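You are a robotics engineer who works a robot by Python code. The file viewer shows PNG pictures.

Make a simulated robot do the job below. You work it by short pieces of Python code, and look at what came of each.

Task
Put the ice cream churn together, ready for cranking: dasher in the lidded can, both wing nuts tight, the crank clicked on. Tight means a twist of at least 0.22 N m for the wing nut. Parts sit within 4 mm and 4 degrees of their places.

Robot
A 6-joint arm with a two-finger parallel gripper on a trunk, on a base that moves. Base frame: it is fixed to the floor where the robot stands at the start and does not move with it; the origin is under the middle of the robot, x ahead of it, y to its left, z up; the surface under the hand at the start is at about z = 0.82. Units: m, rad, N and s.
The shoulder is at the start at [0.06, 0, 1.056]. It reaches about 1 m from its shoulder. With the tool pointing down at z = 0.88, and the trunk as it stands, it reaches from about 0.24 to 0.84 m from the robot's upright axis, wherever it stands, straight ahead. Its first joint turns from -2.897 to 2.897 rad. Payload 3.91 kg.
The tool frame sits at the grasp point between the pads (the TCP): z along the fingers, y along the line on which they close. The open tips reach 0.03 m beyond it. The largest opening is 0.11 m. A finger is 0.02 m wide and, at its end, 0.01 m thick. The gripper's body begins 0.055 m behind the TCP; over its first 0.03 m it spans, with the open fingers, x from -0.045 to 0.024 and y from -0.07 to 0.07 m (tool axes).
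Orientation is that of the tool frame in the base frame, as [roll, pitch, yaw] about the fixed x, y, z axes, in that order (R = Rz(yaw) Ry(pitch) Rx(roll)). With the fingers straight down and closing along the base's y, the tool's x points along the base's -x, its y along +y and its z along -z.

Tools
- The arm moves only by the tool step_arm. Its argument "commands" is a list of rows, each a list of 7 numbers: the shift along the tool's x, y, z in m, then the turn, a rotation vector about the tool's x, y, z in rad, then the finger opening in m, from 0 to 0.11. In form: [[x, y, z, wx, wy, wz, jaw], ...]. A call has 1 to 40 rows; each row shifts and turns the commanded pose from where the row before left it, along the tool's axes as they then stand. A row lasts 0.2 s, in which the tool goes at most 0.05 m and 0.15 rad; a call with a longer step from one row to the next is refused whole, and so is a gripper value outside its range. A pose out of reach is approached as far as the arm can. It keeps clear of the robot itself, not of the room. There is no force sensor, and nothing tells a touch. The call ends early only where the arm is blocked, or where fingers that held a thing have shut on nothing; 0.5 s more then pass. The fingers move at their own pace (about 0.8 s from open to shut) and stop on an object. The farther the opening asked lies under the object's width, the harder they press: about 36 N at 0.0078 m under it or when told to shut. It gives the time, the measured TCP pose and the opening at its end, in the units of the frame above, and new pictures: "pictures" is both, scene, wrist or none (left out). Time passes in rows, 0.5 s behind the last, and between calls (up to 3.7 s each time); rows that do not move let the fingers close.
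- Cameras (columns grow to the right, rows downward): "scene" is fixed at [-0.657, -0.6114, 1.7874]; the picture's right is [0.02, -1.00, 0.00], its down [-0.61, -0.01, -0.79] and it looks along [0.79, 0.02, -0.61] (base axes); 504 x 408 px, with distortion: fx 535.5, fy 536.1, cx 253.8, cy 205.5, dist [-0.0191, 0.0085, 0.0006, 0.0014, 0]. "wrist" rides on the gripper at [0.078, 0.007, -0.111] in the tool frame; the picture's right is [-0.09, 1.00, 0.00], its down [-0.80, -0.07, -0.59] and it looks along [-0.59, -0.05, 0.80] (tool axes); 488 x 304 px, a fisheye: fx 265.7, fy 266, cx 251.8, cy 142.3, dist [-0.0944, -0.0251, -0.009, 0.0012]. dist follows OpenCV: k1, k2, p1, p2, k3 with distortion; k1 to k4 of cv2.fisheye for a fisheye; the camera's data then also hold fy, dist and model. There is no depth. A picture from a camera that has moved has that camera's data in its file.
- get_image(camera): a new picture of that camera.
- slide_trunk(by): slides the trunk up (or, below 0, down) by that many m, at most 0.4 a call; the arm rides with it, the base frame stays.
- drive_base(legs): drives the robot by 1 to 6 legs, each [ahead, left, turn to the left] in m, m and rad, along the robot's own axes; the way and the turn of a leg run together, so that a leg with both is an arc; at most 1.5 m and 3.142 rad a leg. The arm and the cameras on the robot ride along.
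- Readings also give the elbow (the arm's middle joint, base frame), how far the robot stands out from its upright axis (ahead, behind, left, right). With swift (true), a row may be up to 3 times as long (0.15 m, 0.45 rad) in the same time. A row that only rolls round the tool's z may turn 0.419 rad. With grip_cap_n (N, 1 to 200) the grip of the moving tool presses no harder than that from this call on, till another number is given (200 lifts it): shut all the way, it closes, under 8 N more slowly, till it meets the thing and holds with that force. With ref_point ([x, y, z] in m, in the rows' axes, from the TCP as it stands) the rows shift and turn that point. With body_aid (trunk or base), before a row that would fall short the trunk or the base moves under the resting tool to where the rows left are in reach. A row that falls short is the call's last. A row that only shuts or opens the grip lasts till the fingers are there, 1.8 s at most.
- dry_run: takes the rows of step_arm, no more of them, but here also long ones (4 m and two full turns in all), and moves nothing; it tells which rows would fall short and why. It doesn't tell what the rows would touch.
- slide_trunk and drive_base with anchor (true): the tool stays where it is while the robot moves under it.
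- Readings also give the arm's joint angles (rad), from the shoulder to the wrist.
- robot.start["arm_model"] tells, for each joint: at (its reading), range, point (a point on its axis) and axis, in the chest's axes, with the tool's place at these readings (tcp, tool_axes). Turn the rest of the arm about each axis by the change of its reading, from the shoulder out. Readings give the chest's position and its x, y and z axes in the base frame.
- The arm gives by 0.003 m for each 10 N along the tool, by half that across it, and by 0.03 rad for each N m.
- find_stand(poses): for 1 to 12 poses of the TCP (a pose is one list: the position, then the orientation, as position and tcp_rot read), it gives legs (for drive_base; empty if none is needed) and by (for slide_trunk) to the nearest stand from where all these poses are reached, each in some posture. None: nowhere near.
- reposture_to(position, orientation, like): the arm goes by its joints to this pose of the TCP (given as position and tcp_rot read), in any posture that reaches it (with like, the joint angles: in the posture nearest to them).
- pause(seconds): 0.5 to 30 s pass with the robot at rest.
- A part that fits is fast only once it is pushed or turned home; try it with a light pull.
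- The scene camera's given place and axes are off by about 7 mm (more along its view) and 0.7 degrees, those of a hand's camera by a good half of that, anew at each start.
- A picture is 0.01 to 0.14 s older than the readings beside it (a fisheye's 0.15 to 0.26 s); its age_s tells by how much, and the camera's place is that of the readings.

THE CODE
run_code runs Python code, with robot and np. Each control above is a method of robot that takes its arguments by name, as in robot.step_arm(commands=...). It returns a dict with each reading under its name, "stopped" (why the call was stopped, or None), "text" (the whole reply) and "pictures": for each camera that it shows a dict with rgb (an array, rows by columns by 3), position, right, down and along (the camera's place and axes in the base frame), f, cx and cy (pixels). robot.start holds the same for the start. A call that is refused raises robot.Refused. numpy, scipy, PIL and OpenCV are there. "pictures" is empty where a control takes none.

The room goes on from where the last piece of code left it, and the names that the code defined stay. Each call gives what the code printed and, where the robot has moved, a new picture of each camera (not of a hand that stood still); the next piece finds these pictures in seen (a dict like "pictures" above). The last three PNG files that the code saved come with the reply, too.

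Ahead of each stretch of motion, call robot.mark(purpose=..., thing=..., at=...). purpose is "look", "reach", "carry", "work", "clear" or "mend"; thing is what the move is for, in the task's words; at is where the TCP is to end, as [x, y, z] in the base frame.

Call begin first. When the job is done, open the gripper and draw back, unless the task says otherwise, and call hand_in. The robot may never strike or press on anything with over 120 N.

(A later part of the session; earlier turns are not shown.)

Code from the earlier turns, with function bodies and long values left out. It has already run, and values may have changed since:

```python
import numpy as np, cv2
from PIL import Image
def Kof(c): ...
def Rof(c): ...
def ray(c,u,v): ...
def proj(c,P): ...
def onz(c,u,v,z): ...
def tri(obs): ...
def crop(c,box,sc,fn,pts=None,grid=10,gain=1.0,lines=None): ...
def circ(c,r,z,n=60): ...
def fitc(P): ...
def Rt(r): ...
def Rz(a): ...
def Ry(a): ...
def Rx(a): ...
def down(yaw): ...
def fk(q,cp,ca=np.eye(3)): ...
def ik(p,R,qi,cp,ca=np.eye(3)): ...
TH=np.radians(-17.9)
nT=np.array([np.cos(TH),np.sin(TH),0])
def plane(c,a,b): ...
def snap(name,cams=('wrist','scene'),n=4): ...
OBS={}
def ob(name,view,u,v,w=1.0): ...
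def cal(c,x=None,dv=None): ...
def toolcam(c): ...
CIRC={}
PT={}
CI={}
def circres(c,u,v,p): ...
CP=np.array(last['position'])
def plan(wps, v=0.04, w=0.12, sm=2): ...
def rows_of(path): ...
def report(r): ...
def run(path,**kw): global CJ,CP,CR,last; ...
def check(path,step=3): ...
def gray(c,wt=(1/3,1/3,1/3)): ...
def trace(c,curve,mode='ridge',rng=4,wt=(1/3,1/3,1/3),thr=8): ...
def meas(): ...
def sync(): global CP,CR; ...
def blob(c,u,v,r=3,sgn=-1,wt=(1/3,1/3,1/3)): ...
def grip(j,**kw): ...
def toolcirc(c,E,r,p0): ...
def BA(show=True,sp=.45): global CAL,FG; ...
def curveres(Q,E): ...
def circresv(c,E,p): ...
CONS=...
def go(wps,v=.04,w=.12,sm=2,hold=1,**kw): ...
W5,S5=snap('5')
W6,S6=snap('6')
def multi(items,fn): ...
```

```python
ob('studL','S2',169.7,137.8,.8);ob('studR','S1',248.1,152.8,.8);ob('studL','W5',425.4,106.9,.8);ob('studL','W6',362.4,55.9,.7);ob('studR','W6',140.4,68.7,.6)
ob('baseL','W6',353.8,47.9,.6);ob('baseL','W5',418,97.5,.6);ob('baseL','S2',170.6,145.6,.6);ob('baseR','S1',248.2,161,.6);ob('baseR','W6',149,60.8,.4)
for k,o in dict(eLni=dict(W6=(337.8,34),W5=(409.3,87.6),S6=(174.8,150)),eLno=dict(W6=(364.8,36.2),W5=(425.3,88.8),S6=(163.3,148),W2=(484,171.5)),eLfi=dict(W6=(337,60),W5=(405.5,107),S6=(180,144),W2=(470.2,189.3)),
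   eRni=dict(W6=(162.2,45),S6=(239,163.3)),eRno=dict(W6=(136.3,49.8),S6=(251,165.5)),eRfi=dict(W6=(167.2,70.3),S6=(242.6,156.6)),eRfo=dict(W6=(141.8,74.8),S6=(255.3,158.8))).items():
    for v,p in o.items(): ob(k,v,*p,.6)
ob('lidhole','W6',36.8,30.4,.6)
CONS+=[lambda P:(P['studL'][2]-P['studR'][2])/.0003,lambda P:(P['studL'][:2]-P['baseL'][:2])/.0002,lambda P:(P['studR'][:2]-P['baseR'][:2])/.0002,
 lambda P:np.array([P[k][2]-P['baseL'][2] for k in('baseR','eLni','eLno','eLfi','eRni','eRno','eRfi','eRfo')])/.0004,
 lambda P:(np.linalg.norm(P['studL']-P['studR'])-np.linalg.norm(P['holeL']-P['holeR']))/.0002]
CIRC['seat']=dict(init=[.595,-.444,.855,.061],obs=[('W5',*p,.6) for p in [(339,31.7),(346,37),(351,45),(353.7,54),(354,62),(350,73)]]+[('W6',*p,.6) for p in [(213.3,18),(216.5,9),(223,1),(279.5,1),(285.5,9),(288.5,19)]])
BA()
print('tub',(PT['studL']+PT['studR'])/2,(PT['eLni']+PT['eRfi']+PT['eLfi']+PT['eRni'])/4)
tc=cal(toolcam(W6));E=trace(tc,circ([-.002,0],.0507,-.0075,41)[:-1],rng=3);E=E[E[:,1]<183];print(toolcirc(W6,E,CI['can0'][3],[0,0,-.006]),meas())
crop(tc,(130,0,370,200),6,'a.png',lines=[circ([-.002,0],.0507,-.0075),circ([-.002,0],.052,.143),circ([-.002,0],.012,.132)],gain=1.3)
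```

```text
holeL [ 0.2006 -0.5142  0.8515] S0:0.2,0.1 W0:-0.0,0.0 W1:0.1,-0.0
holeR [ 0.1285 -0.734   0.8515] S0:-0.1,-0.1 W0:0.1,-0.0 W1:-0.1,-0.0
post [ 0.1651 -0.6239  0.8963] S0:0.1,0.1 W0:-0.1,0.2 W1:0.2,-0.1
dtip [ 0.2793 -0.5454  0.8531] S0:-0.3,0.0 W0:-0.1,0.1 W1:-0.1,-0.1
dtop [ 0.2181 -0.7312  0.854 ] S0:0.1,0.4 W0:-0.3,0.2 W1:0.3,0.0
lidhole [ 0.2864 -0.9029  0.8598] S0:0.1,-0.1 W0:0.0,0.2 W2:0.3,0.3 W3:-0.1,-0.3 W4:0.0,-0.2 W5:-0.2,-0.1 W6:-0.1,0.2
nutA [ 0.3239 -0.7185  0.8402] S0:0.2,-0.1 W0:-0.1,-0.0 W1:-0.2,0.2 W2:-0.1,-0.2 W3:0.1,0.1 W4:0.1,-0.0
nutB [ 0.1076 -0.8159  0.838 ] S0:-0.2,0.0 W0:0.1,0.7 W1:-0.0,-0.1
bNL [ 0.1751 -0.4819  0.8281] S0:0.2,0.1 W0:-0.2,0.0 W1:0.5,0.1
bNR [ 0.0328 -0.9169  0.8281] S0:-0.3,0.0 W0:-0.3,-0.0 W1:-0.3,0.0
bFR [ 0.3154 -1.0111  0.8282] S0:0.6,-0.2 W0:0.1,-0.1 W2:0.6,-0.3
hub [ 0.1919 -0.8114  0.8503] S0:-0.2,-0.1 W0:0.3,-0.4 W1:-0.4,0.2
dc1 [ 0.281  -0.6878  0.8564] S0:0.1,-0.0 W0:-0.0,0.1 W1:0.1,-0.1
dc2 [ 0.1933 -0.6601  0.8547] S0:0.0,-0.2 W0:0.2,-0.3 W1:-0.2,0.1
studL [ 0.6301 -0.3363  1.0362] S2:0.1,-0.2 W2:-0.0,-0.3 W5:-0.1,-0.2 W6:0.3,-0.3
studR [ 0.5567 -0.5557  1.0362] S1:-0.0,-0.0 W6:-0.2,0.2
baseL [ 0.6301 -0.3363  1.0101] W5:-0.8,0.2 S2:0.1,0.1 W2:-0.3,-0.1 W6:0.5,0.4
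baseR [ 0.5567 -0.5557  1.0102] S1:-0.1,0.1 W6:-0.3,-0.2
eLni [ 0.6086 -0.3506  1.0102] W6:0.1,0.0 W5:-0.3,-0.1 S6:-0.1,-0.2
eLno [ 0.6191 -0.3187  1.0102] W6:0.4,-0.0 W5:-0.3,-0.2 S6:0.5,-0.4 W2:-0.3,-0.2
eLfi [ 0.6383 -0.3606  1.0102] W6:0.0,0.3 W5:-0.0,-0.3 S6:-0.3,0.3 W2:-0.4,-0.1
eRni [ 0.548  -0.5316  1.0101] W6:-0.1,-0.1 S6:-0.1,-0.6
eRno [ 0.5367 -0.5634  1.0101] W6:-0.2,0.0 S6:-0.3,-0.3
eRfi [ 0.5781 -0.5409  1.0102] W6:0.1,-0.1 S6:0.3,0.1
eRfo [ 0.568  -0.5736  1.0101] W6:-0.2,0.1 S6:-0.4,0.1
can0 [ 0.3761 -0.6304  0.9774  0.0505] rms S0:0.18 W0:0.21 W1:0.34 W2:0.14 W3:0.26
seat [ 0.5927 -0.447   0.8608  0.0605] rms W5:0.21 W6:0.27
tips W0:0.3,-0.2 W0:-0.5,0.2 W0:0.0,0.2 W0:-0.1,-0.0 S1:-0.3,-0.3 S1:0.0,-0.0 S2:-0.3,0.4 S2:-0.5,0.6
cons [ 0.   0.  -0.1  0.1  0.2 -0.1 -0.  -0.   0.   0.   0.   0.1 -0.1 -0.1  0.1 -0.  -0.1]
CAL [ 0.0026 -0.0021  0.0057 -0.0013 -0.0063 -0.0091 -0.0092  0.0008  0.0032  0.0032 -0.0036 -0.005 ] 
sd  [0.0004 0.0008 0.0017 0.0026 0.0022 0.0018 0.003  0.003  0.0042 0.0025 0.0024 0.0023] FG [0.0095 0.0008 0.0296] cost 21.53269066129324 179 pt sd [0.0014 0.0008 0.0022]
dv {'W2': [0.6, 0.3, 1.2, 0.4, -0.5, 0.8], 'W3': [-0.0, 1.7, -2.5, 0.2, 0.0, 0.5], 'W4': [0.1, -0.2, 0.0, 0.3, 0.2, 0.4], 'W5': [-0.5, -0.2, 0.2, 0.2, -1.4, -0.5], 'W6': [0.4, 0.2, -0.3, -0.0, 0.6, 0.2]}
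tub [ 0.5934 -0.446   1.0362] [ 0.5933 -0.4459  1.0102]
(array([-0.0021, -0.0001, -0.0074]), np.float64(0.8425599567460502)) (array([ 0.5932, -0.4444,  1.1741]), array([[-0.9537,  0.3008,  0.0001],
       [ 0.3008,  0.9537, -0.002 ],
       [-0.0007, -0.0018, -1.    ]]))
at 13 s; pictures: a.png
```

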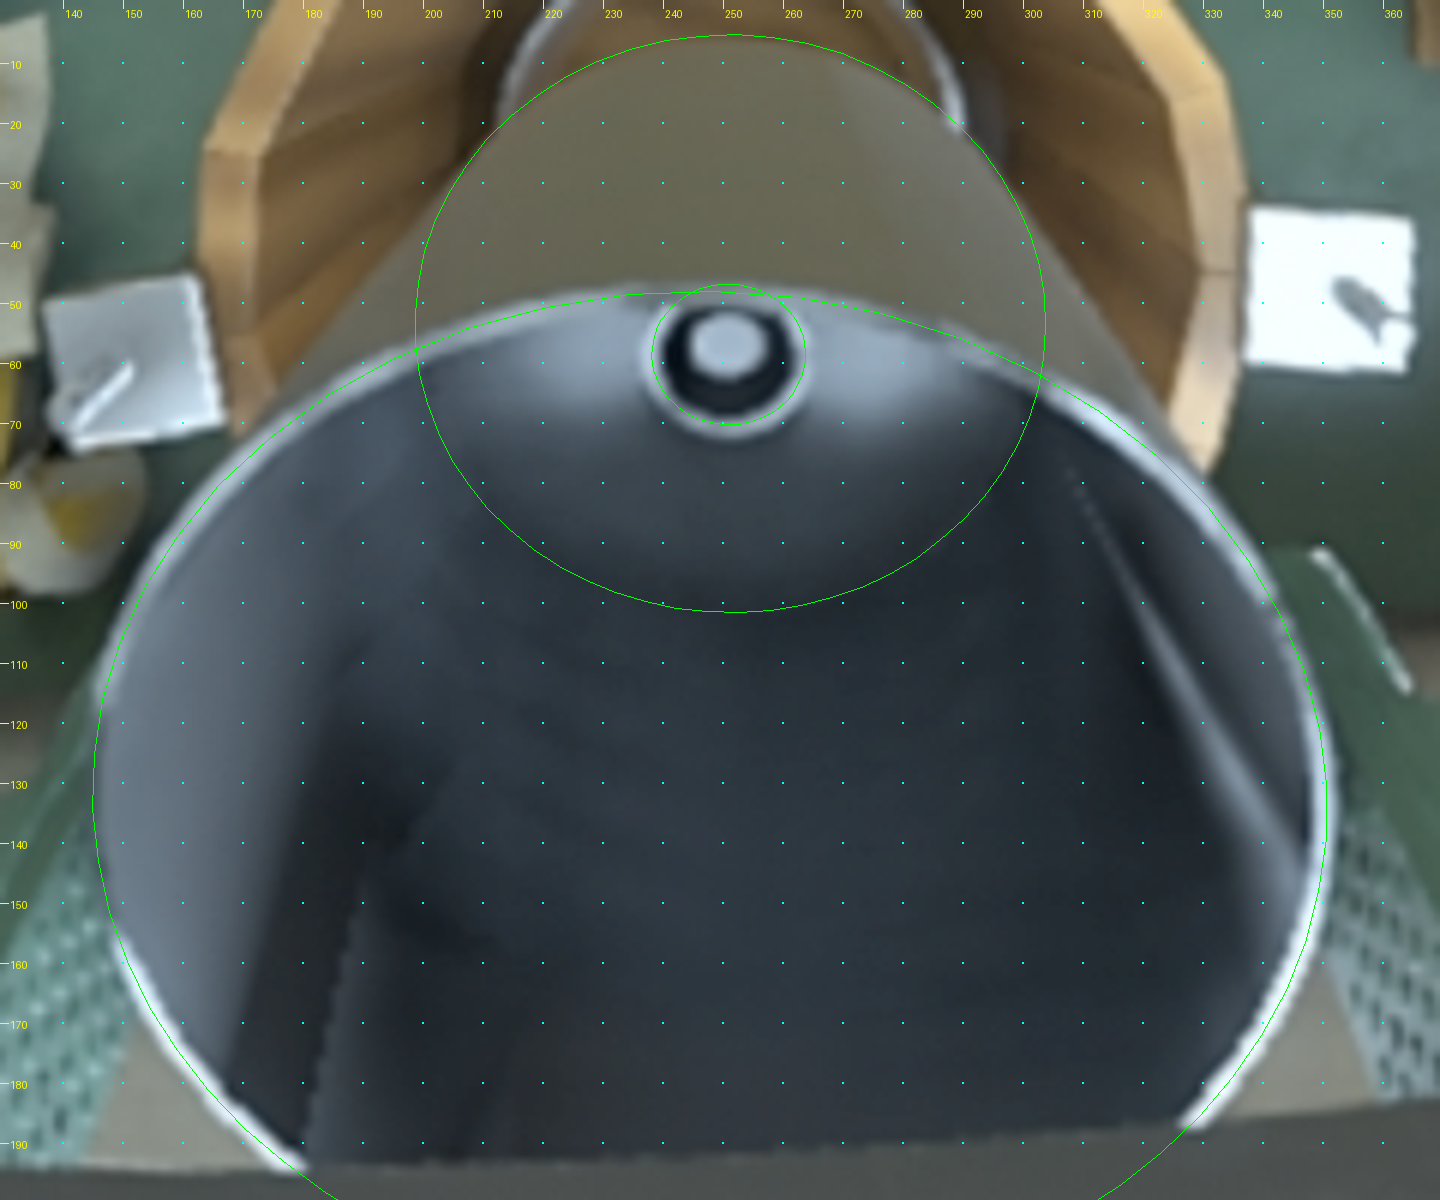

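```python
TUB=((PT['studL']+PT['studR'])/2)[:2]
for z in (.825,.83,.835,.84,.845,.85):
    print(z,np.round([np.linalg.norm(onz(cal(W5),*p,z)[:2]-TUB) for p in [(330,36),(335,37.5),(342,44),(346,52),(346,61),(343,69),(337,75),(331,77.5)]],4))
crop(cal(W5),(295,20,375,100),16,'a.png',lines=[circ(TUB,.053,.838)],gain=1.2)
```

```text
0.825 [0.0417 0.0456 0.05   0.0548 0.0576 0.0598 0.0596 0.0576]
0.83 [0.0422 0.0455 0.0491 0.0532 0.0554 0.0573 0.057  0.055 ]
0.835 [0.0426 0.0456 0.0483 0.0516 0.0533 0.0548 0.0544 0.0525]
0.84 [0.0432 0.0457 0.0476 0.0501 0.0512 0.0524 0.0518 0.05  ]
0.845 [0.0438 0.0459 0.0469 0.0487 0.0492 0.0499 0.0493 0.0474]
0.85 [0.0445 0.0461 0.0464 0.0474 0.0472 0.0475 0.0467 0.0449]
at 13 s; pictures: a.png
```

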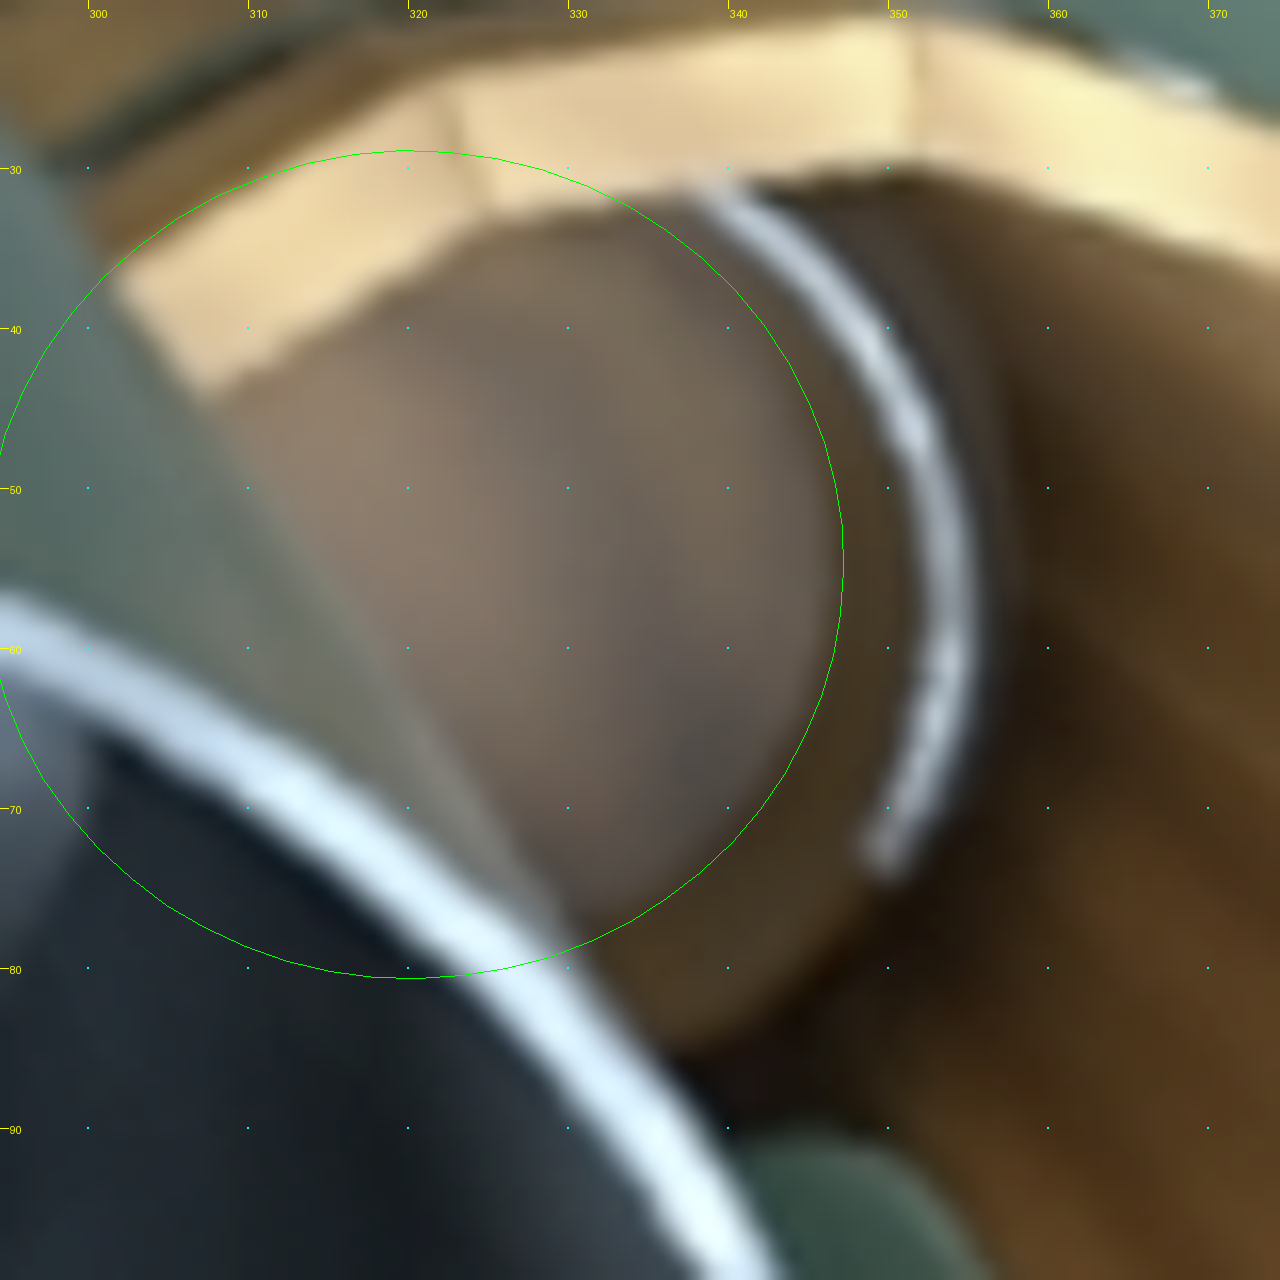

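```python
sync()
R=down(TH+.006);xy=TUB+.0021*nT[:2]
go([([*xy,1.15],R,None),([*xy,1.01],R,None),([*xy,.979],R,None,.008)],v=.035)
W7,S7=snap('7')
tc=cal(toolcam(W7));E=trace(tc,circ([-.002,0],.0507,-.0075,41)[:-1],rng=3);E=E[E[:,1]<183];print(toolcirc(W7,E,CI['can0'][3],[0,0,-.006]),meas())
crop(cal(W7),(0,0,488,240),3,'a.png',pts=list(PT.values()),grid=20,gain=1.3)
```

```text
t 15.9 stop None pos [ 0.5947 -0.4464  0.9794] err mm [-0.7  0.2  0.4] rot err mrad [5.3 1.5 2.8] w 0.1027 q [0.152, 0.981, 0.0, 0.874, 0.005, 1.286, 0.152] trunk 1.0569
(array([-0.002 , -0.0001, -0.0075]), np.float64(0.5108803092390583)) (array([ 0.594 , -0.4463,  0.9799]), array([[-0.9538,  0.3005, -0.0004],
       [ 0.3005,  0.9538,  0.0055],
       [ 0.0021,  0.0051, -1.    ]]))
at 16 s; pictures: scene, wrist, a.png
```

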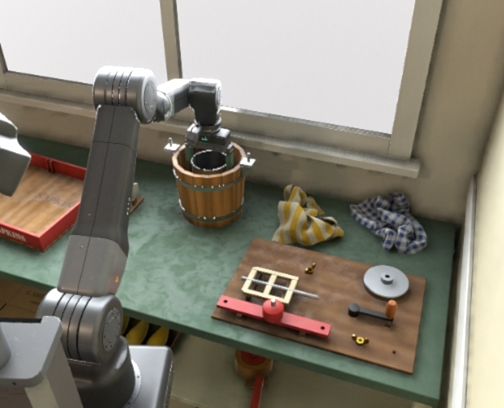

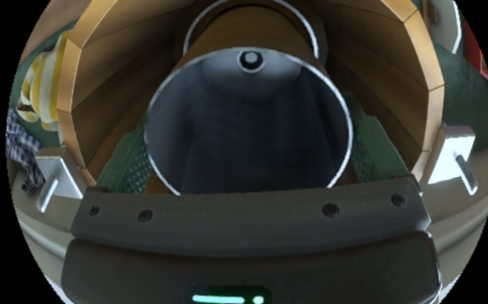

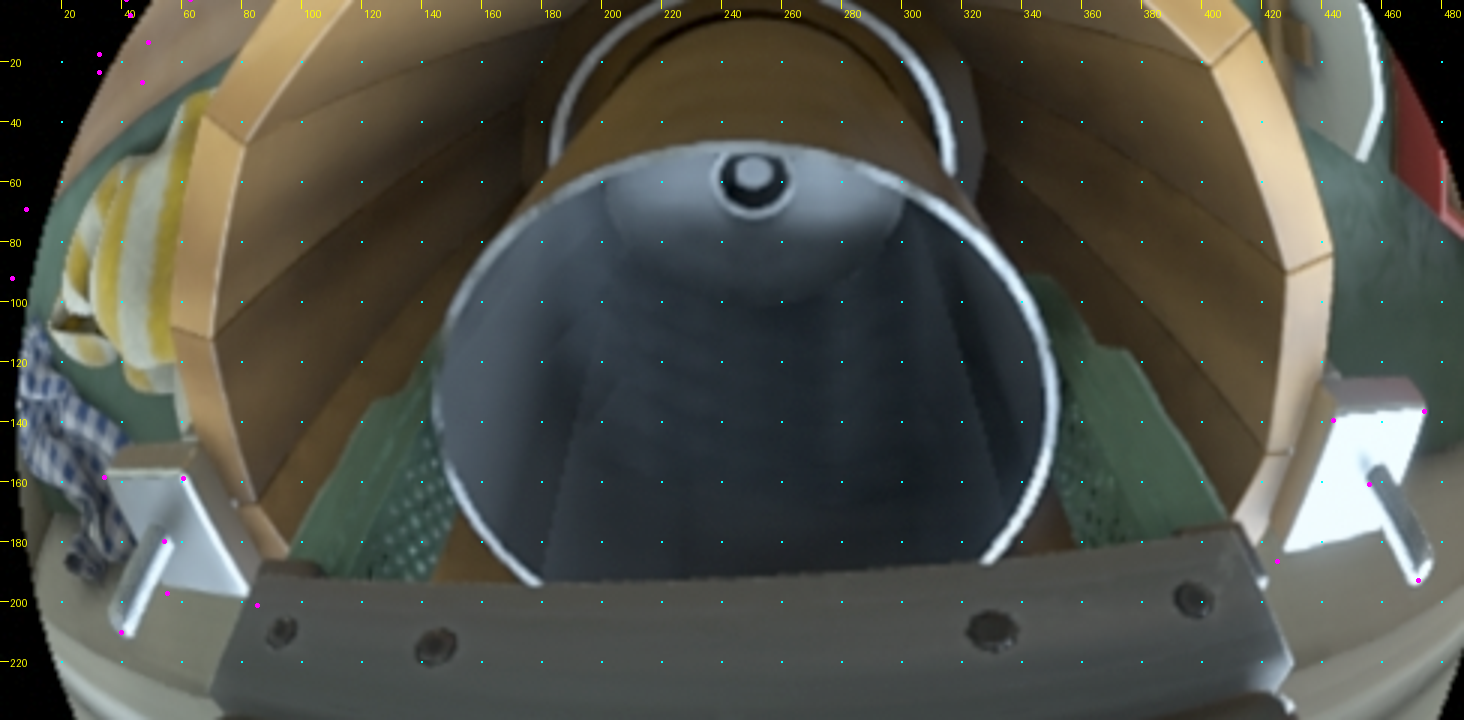

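```python
multi([(W7,(20,135,100,220),10,dict(grid=10)),(W7,(410,118,488,203),10,dict(grid=10))],'a.png')
crop(cal(W7),(170,0,340,80),9,'b.png',lines=[circ(CI['seat'],CI['seat'][3],CI['seat'][2])],gain=1.5)
```

```text
at 16 s; pictures: a.png, b.png
```

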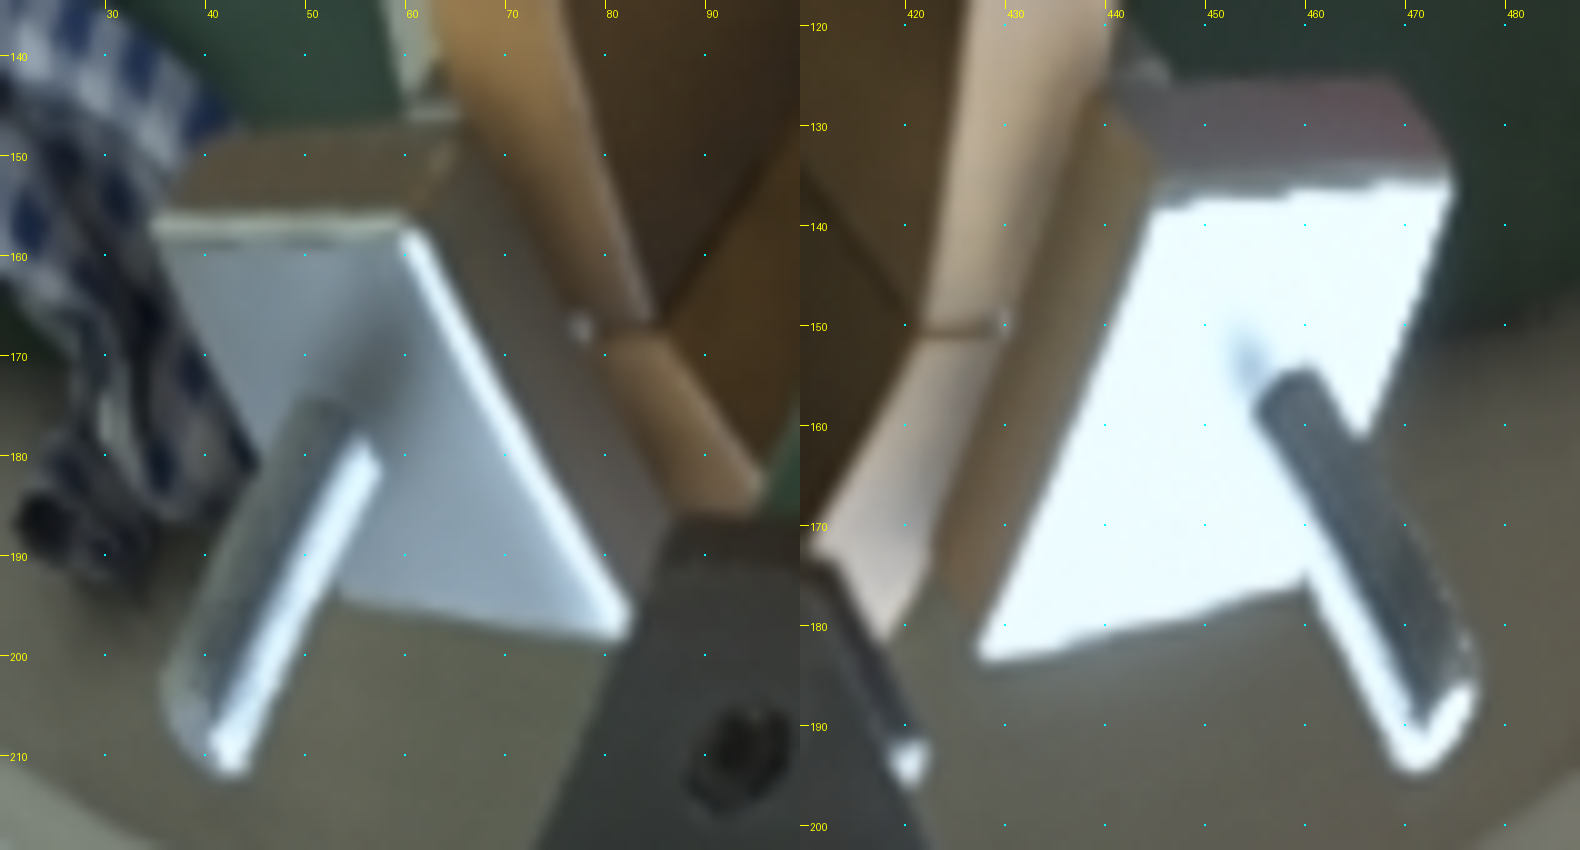

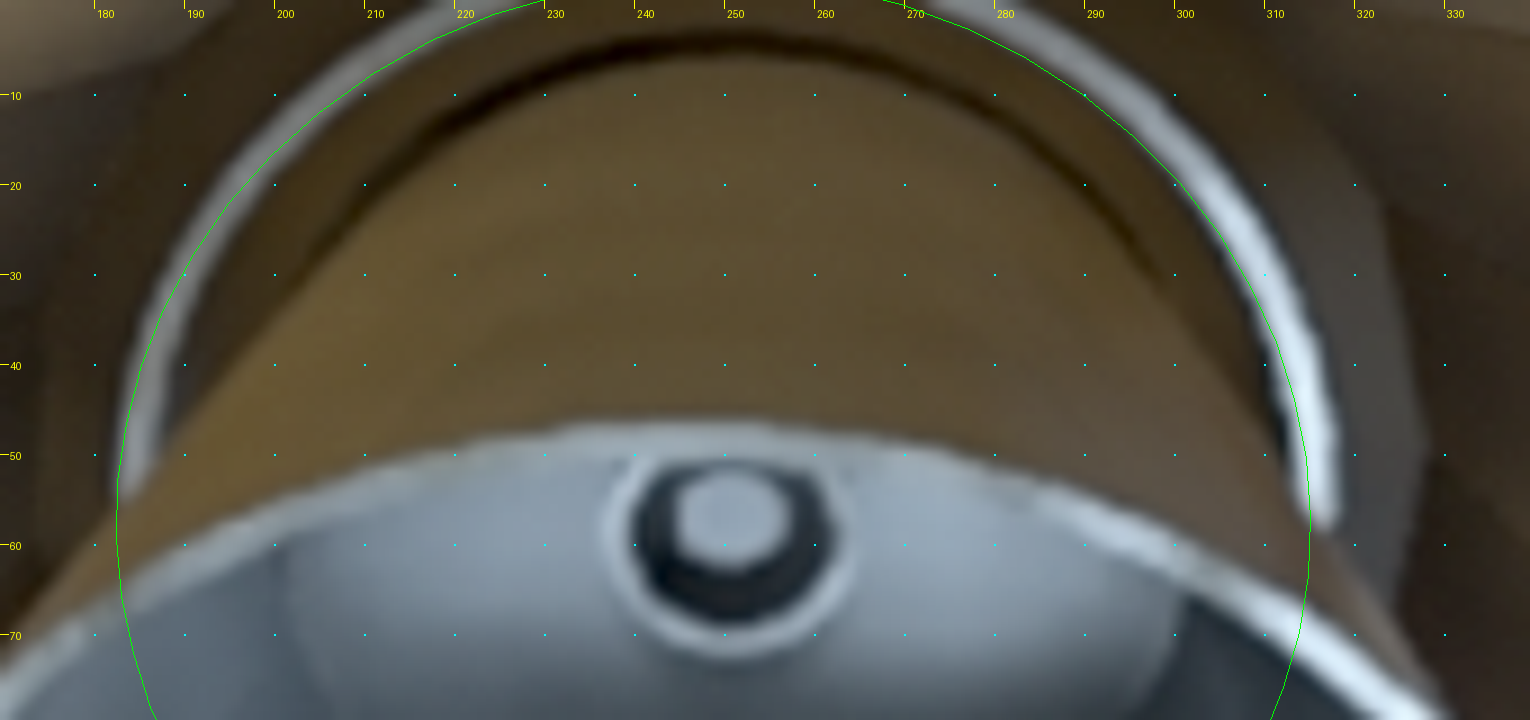

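```python
for k,p in dict(eLni=(444.8,138),eLno=(475,135.3),eLfi=(427,183.8),eRni=(60.7,156.6),eRno=(34.6,157),eRfi=(83,198.8),studL=(473.5,190.3),studR=(39.8,208),baseL=(457.8,158.6),baseR=(53.5,179)).items(): ob(k,'W7',*p,.5)
E=trace(cal(W7),circ(CI['seat'][:2]+[-.001,.001],CI['seat'][3],CI['seat'][2],41)[:-1],rng=3);E=E[E[:,1]<50];print(len(E))
CIRC['seat']['obs']+=[('W7',*p,.6) for p in E]
CONS.append(lambda P:((P['studL']+P['studR'])[:2]/2-P['seat'][:2])/.0003)
BA(show=['studL','studR','baseL','baseR','eLni','eLno','eLfi','eRni','eRno','eRfi','bNL','nutA','lidhole','holeL','holeR'])
TUB=((PT['studL']+PT['studR'])/2)[:2];print(TUB)
tc=cal(toolcam(W7));E=trace(tc,circ([-.002,0],.0507,-.0075,41)[:-1],rng=3);E=E[E[:,1]<183];print(toolcirc(W7,E,CI['can0'][3],[0,0,-.006]))
```

```text
12
holeL [ 0.2001 -0.514   0.8514] S0:0.2,0.1 W0:0.0,0.0 W1:0.1,0.0
holeR [ 0.1281 -0.7342  0.8514] S0:-0.1,-0.1 W0:0.0,-0.0 W1:-0.1,-0.0
lidhole [ 0.2863 -0.9031  0.8595] S0:0.1,-0.1 W0:-0.1,0.3 W2:0.3,0.2 W3:-0.2,-0.3 W4:0.0,-0.2 W5:-0.1,0.0 W6:-0.1,0.3
nutA [ 0.3237 -0.7184  0.8399] S0:0.2,-0.1 W0:-0.2,-0.0 W1:-0.3,0.2 W2:-0.1,-0.2 W3:0.0,0.1 W4:0.1,-0.1
bNL [ 0.1745 -0.4818  0.8278] S0:0.3,0.1 W0:-0.2,0.0 W1:0.4,0.1
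studL [ 0.6292 -0.3357  1.0363] S2:0.1,-0.1 W2:0.0,-0.5 W5:-0.2,-0.4 W6:0.1,-0.5 W7:-0.1,-0.1
studR [ 0.5561 -0.5556  1.0362] S1:0.0,0.0 W6:-0.4,0.2 W7:-0.4,0.4
baseL [ 0.6291 -0.3357  1.0106] W5:-0.7,0.2 S2:0.1,0.1 W2:-0.2,-0.2 W6:0.5,0.3 W7:-0.8,0.2
baseR [ 0.5562 -0.5556  1.0106] S1:-0.0,-0.0 W6:-0.6,0.0 W7:0.0,-0.4
eLni [ 0.608  -0.3503  1.0106] W6:-0.1,0.2 W5:-0.3,0.2 S6:-0.0,-0.3 W7:0.2,-0.3
eLno [ 0.6185 -0.3182  1.0106] W6:0.4,0.1 W5:-0.3,0.0 S6:0.5,-0.4 W2:-0.2,-0.1 W7:-0.1,-0.3
eLfi [ 0.6372 -0.3598  1.0106] W6:0.1,0.0 W5:0.1,-0.4 S6:-0.4,0.3 W2:-0.2,-0.3 W7:-0.2,0.4
eRni [ 0.5474 -0.5309  1.0105] W6:-0.0,-0.2 S6:-0.2,-0.6 W7:-0.2,0.1
eRno [ 0.5365 -0.5627  1.0105] W6:0.0,0.1 S6:-0.4,-0.4 W7:-0.4,0.0
eRfi [ 0.5767 -0.5407  1.0106] W6:-0.5,-0.5 S6:0.4,0.2 W7:0.6,0.1
can0 [ 0.376  -0.6304  0.9773  0.0506] rms S0:0.20 W0:0.16 W1:0.35 W2:0.14 W3:0.25
seat [ 0.5926 -0.4458  0.8566  0.0613] rms W5:0.20 W6:0.51 W7:0.20
tips W0:0.3,-0.3 W0:-0.6,0.2 W0:0.0,0.2 W0:-0.2,0.1 S1:-0.4,-0.4 S1:-0.0,-0.0 S2:-0.3,0.3 S2:-0.4,0.6
cons [ 0.   0.  -0.1  0.3  0.3 -0.2 -0.1 -0.   0.2  0.   0.1  0.  -0.2 -0.3  0.1 -0.1 -0.   0.3  0.6]
CAL [ 0.0024 -0.0018  0.0054  0.0007 -0.005  -0.0099 -0.0088  0.0004  0.0016  0.0028 -0.0041 -0.0054] 
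sd  [0.0004 0.0007 0.0017 0.0021 0.0019 0.0017 0.0029 0.003  0.004  0.0024 0.0023 0.0022] FG [0.0095 0.0009 0.0296] cost 27.50508119870694 213 pt sd [0.0013 0.0008 0.0021]
dv {'W3': [0.0, 1.4, -2.3, 0.2, -0.0, 0.4], 'W4': [0.2, -0.3, 0.0, 0.4, 0.3, 0.5], 'W5': [-0.5, -0.3, 0.2, 0.5, -1.4, -0.7], 'W6': [0.4, -0.1, -0.5, 0.4, 1.0, 0.4], 'W7': [-0.1, 0.5, 0.2, -0.6, -0.2, -0.1]}
[ 0.5927 -0.4457]
(array([-0.002 , -0.0001, -0.0076]), np.float64(0.5091981255371537))
at 16 s; pictures: none, as the robot has not moved
```

```python
go([([.591,-.4451,.975],None,None,.004)],sm=1)
W8,S8=snap('8')
tc=cal(toolcam(W8));E=trace(tc,circ([-.002,0],.0507,-.0075,41)[:-1],rng=3);E=E[E[:,1]<183];print(toolcirc(W8,E,CI['can0'][3],[0,0,-.006]),meas())
crop(cal(W8),(170,0,340,80),9,'b.png',lines=[circ(CI['seat'],CI['seat'][3],CI['seat'][2])],gain=1.5)
```

```text
t 16.7 stop None pos [ 0.5912 -0.4459  0.9768] err mm [ 0.2 -0.8  1.8] rot err mrad [ 2.6 -7.1  0.8] w 0.1027 q [0.15, 0.972, 0.0, 0.906, 0.003, 1.257, 0.155] trunk 1.055
(array([-0.002 , -0.0001, -0.0077]), np.float64(0.18694006490048753)) (array([ 0.5903, -0.4452,  0.9763]), array([[-0.9537,  0.3008,  0.0057],
       [ 0.3009,  0.9537,  0.0021],
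       [-0.0048,  0.0037, -1.    ]]))
at 17 s; pictures: scene, wrist, b.png
```

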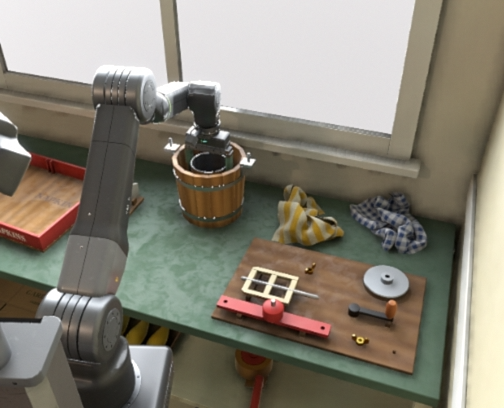

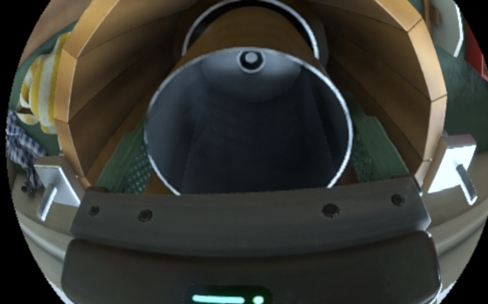

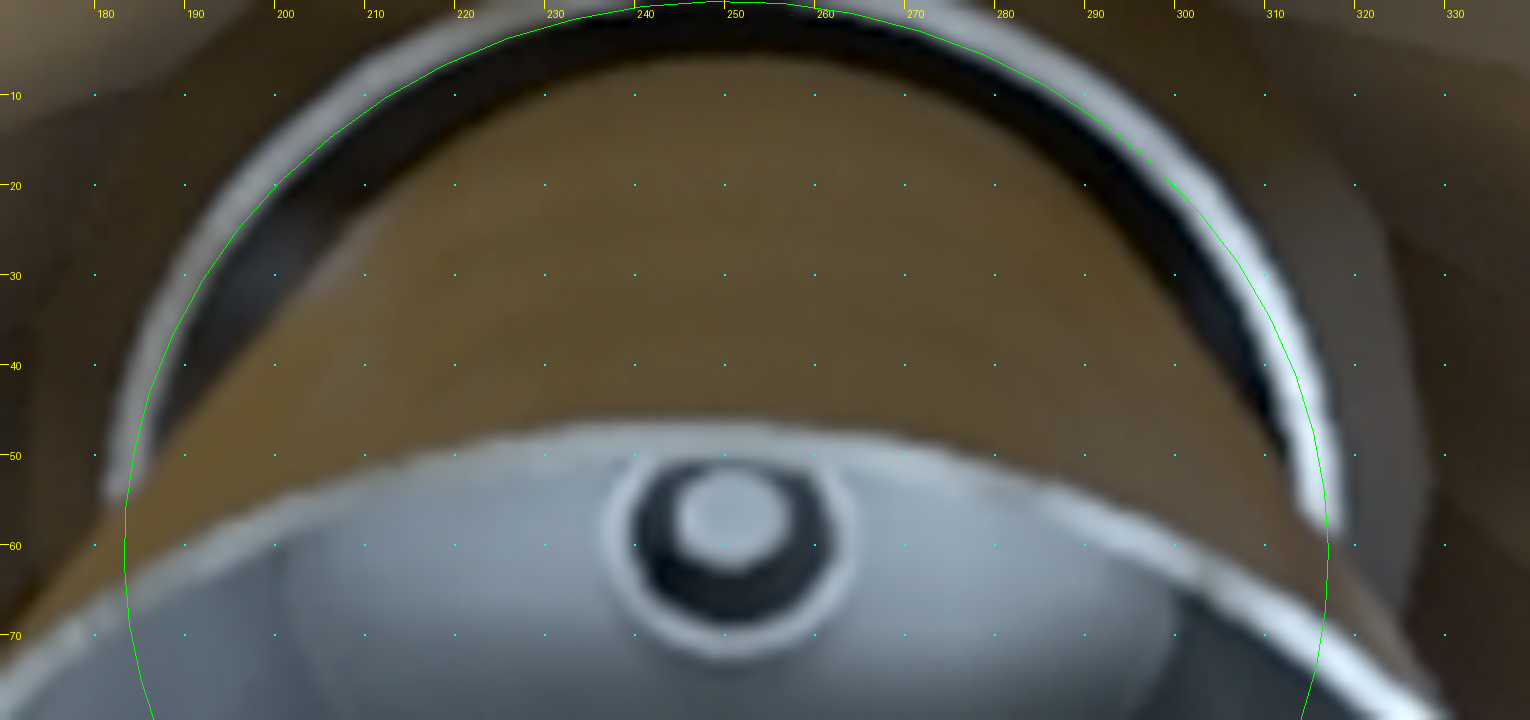

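```python
robot.mark(purpose="clear",thing="can",at=[0.591,-0.445,1.08])
grip(.11)
W9,S9=snap('9')
E=trace(cal(W9),circ(TUB,.0506,.984,41)[:-1],rng=3);E=E[E[:,1]<183]
o=toolcirc(W9,E,CI['can0'][3],[0,0,-.006]);p,R=meas();print(o,p,p+R@o[0])
dd=PT['dtip']-PT['dtop'];print(PT['dtip'],PT['dtop'],np.linalg.norm(dd));dd[2]=0;dd/=np.linalg.norm(dd)
yawD=np.arctan2(-dd[1],-dd[0]);print(np.degrees(yawD))
RG=down(yawD)@Ry(np.radians(50));X=PT['dtop']+.031*dd;X[2]=.8535;PG=X-.013*RG[:,2];print(PG,RG)
sync()
pre=PG+np.array([0,0,.055])-.02*dd
path=plan([([CP[0],CP[1],1.035],None,.11,.025),([.56,-.47,1.11],None,.11),(pre,RG,.05)]);check(path)
```

```text
t 17.5 stop None pos [ 0.5913 -0.4438  0.9754] err mm [0.3 1.3 0.4] rot err mrad [ 9.1  0.3 -2.2] w 0.1098 q [0.15, 0.977, 0.0, 0.899, 0.007, 1.265, 0.154] trunk 1.0551
(array([-0.0024, -0.0005, -0.0059]), np.float64(0.19348352049665893)) [ 0.5909 -0.4439  0.9754] [ 0.593  -0.4452  0.9813]
[ 0.2788 -0.5452  0.8529] [ 0.2178 -0.7312  0.8538] 0.19577033420681933
-108.16639069536112
[ 0.2243 -0.7112  0.8619] [[ 0.2004  0.9502  0.2388]
 [ 0.6107 -0.3118  0.7279]
 [ 0.766   0.     -0.6428]]
0 [ 0.5909 -0.4439  0.9817] [0.15 0.97 0.   0.89 0.01 1.28 0.15] 
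3 [ 0.5829 -0.4507  1.0528] [0.17 0.89 0.   0.83 0.01 1.42 0.14] 
6 [ 0.5313 -0.4919  1.0938] [0.27 0.8  0.   0.88 0.07 1.52 0.16] 
9 [ 0.4642 -0.5429  1.0559] [0.44 0.8  0.   0.99 0.21 1.54 0.26] 
12 [ 0.3971 -0.594   1.018 ] [0.62 0.83 0.   1.05 0.33 1.57 0.35] 
15 [ 0.33   -0.6451  0.98  ] [0.82 0.91 0.   1.07 0.43 1.63 0.44] 
18 [ 0.2628 -0.6962  0.9421] [1.01 1.01 0.   1.03 0.51 1.7  0.55] 
21 [ 0.2181 -0.7303  0.9169] [1.14 1.1  0.   0.98 0.56 1.75 0.65] 
max joint step 0.06511968121390133 rows 22
every row is in reach
at 18 s; pictures: scene, wrist
```

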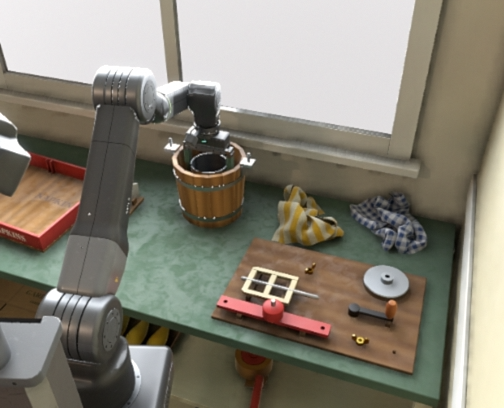

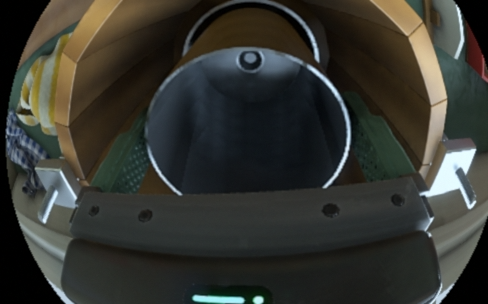

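```python
robot.mark(purpose="reach",thing="dasher",at=[float(x) for x in PG])
go([([CP[0],CP[1],1.045],None,.11,.028),([.56,-.47,1.125],None,.11),(pre,RG,.045)],w=.135)
W10,S10=snap('10')
crop(cal(W10),(0,0,488,240),3,'a.png',pts=list(PT.values()),grid=20,gain=1.2)
crop(cal(S10),(230,170,450,370),6,'b.png',grid=20,gain=1.2)
```

```text
t 22.6 stop None pos [ 0.22   -0.7303  0.9168] err mm [ 1.9 -0.  -0.1] rot err mrad [-4.4 -5.1  1.9] w 0.0449 q [1.129, 1.089, 0.0, 0.986, 0.565, 1.742, 0.653] trunk 1.0554
at 23 s; pictures: scene, wrist, a.png, b.png
```

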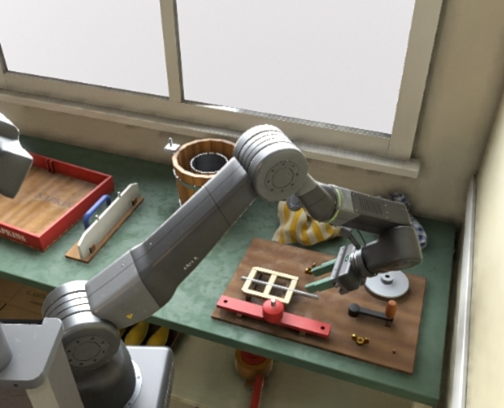

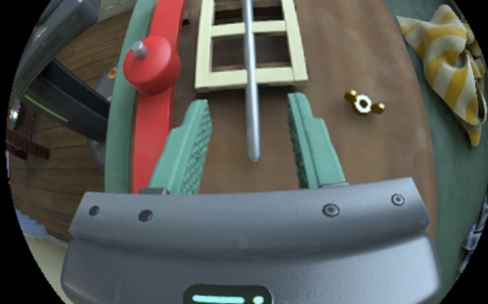

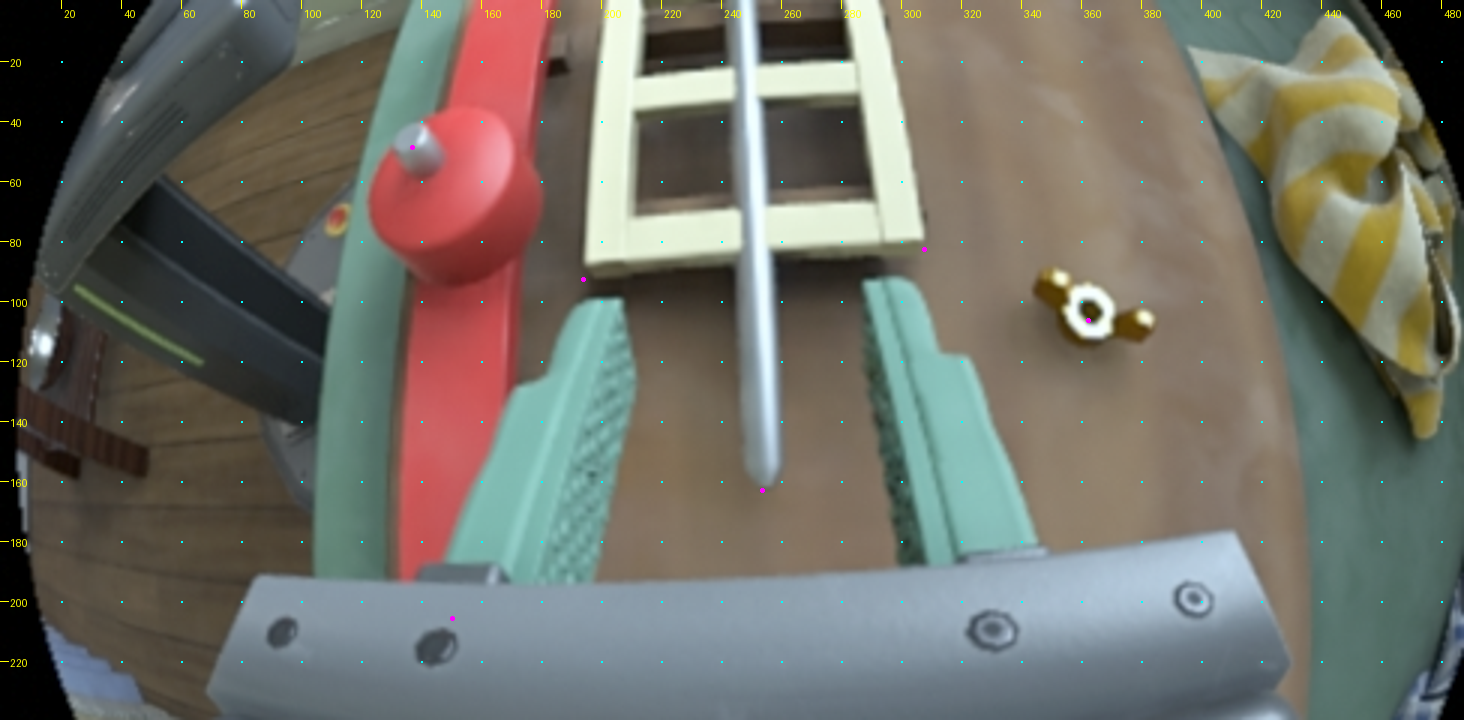

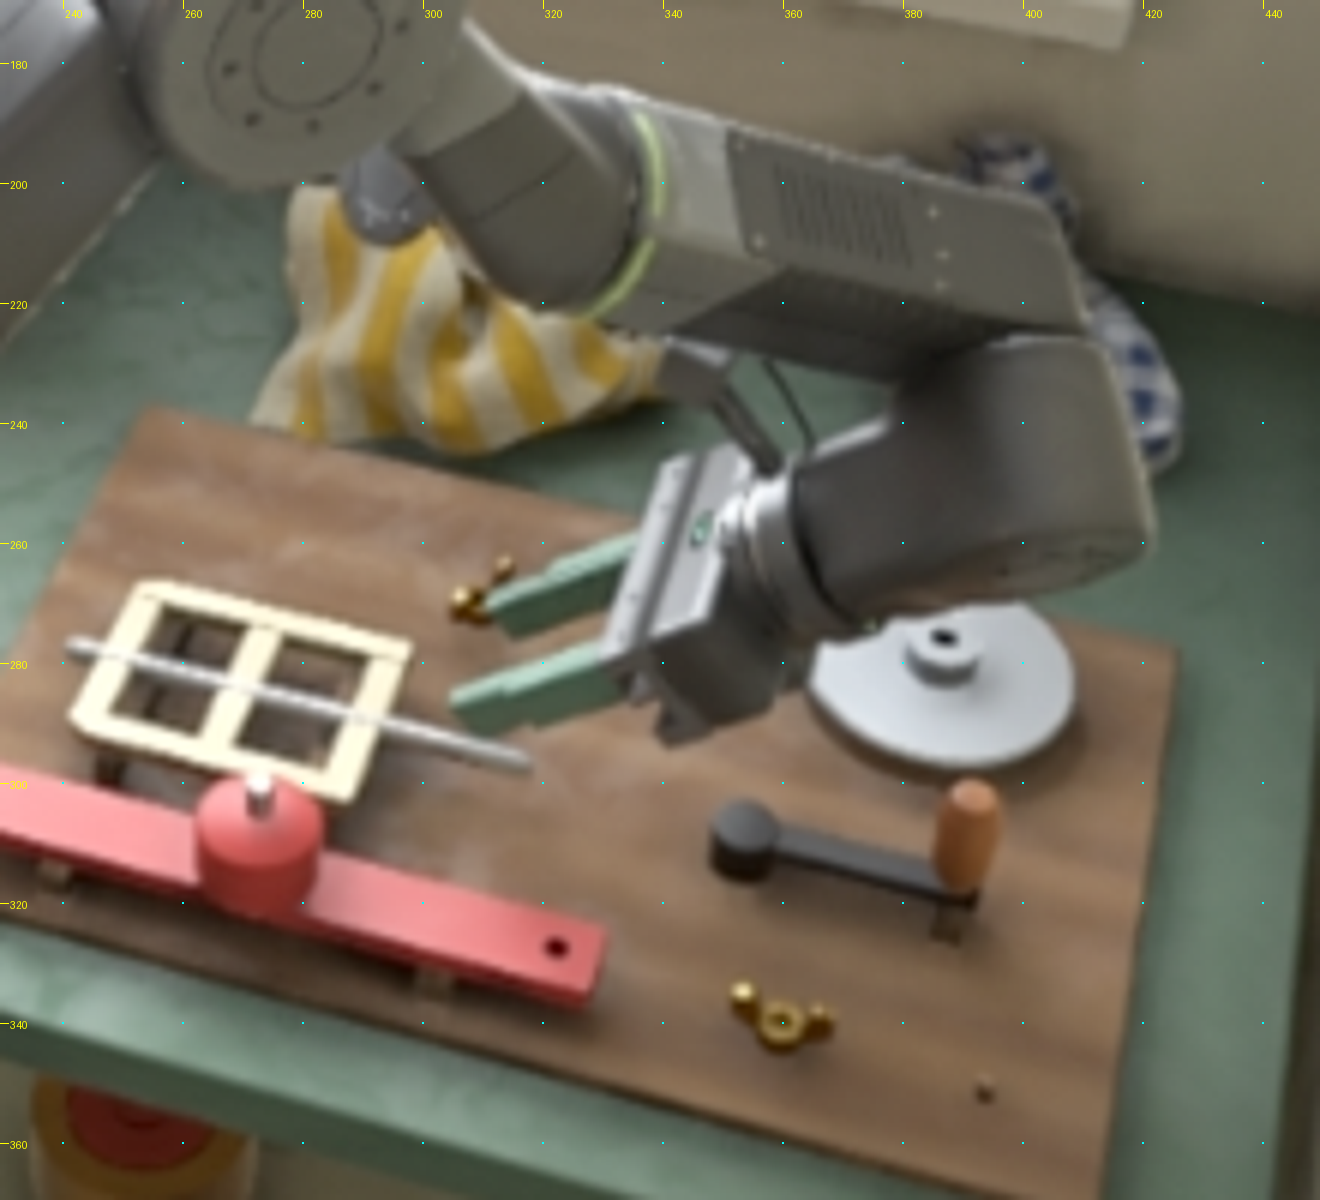

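```python
multi([(W10,(115,25,190,100),11,dict(grid=10)),(W10,(335,75,395,130),13,dict(grid=10))],'a.png')
crop(W10,(180,55,325,175),10,'b.png')
```

```text
at 23 s; pictures: a.png, b.png
```

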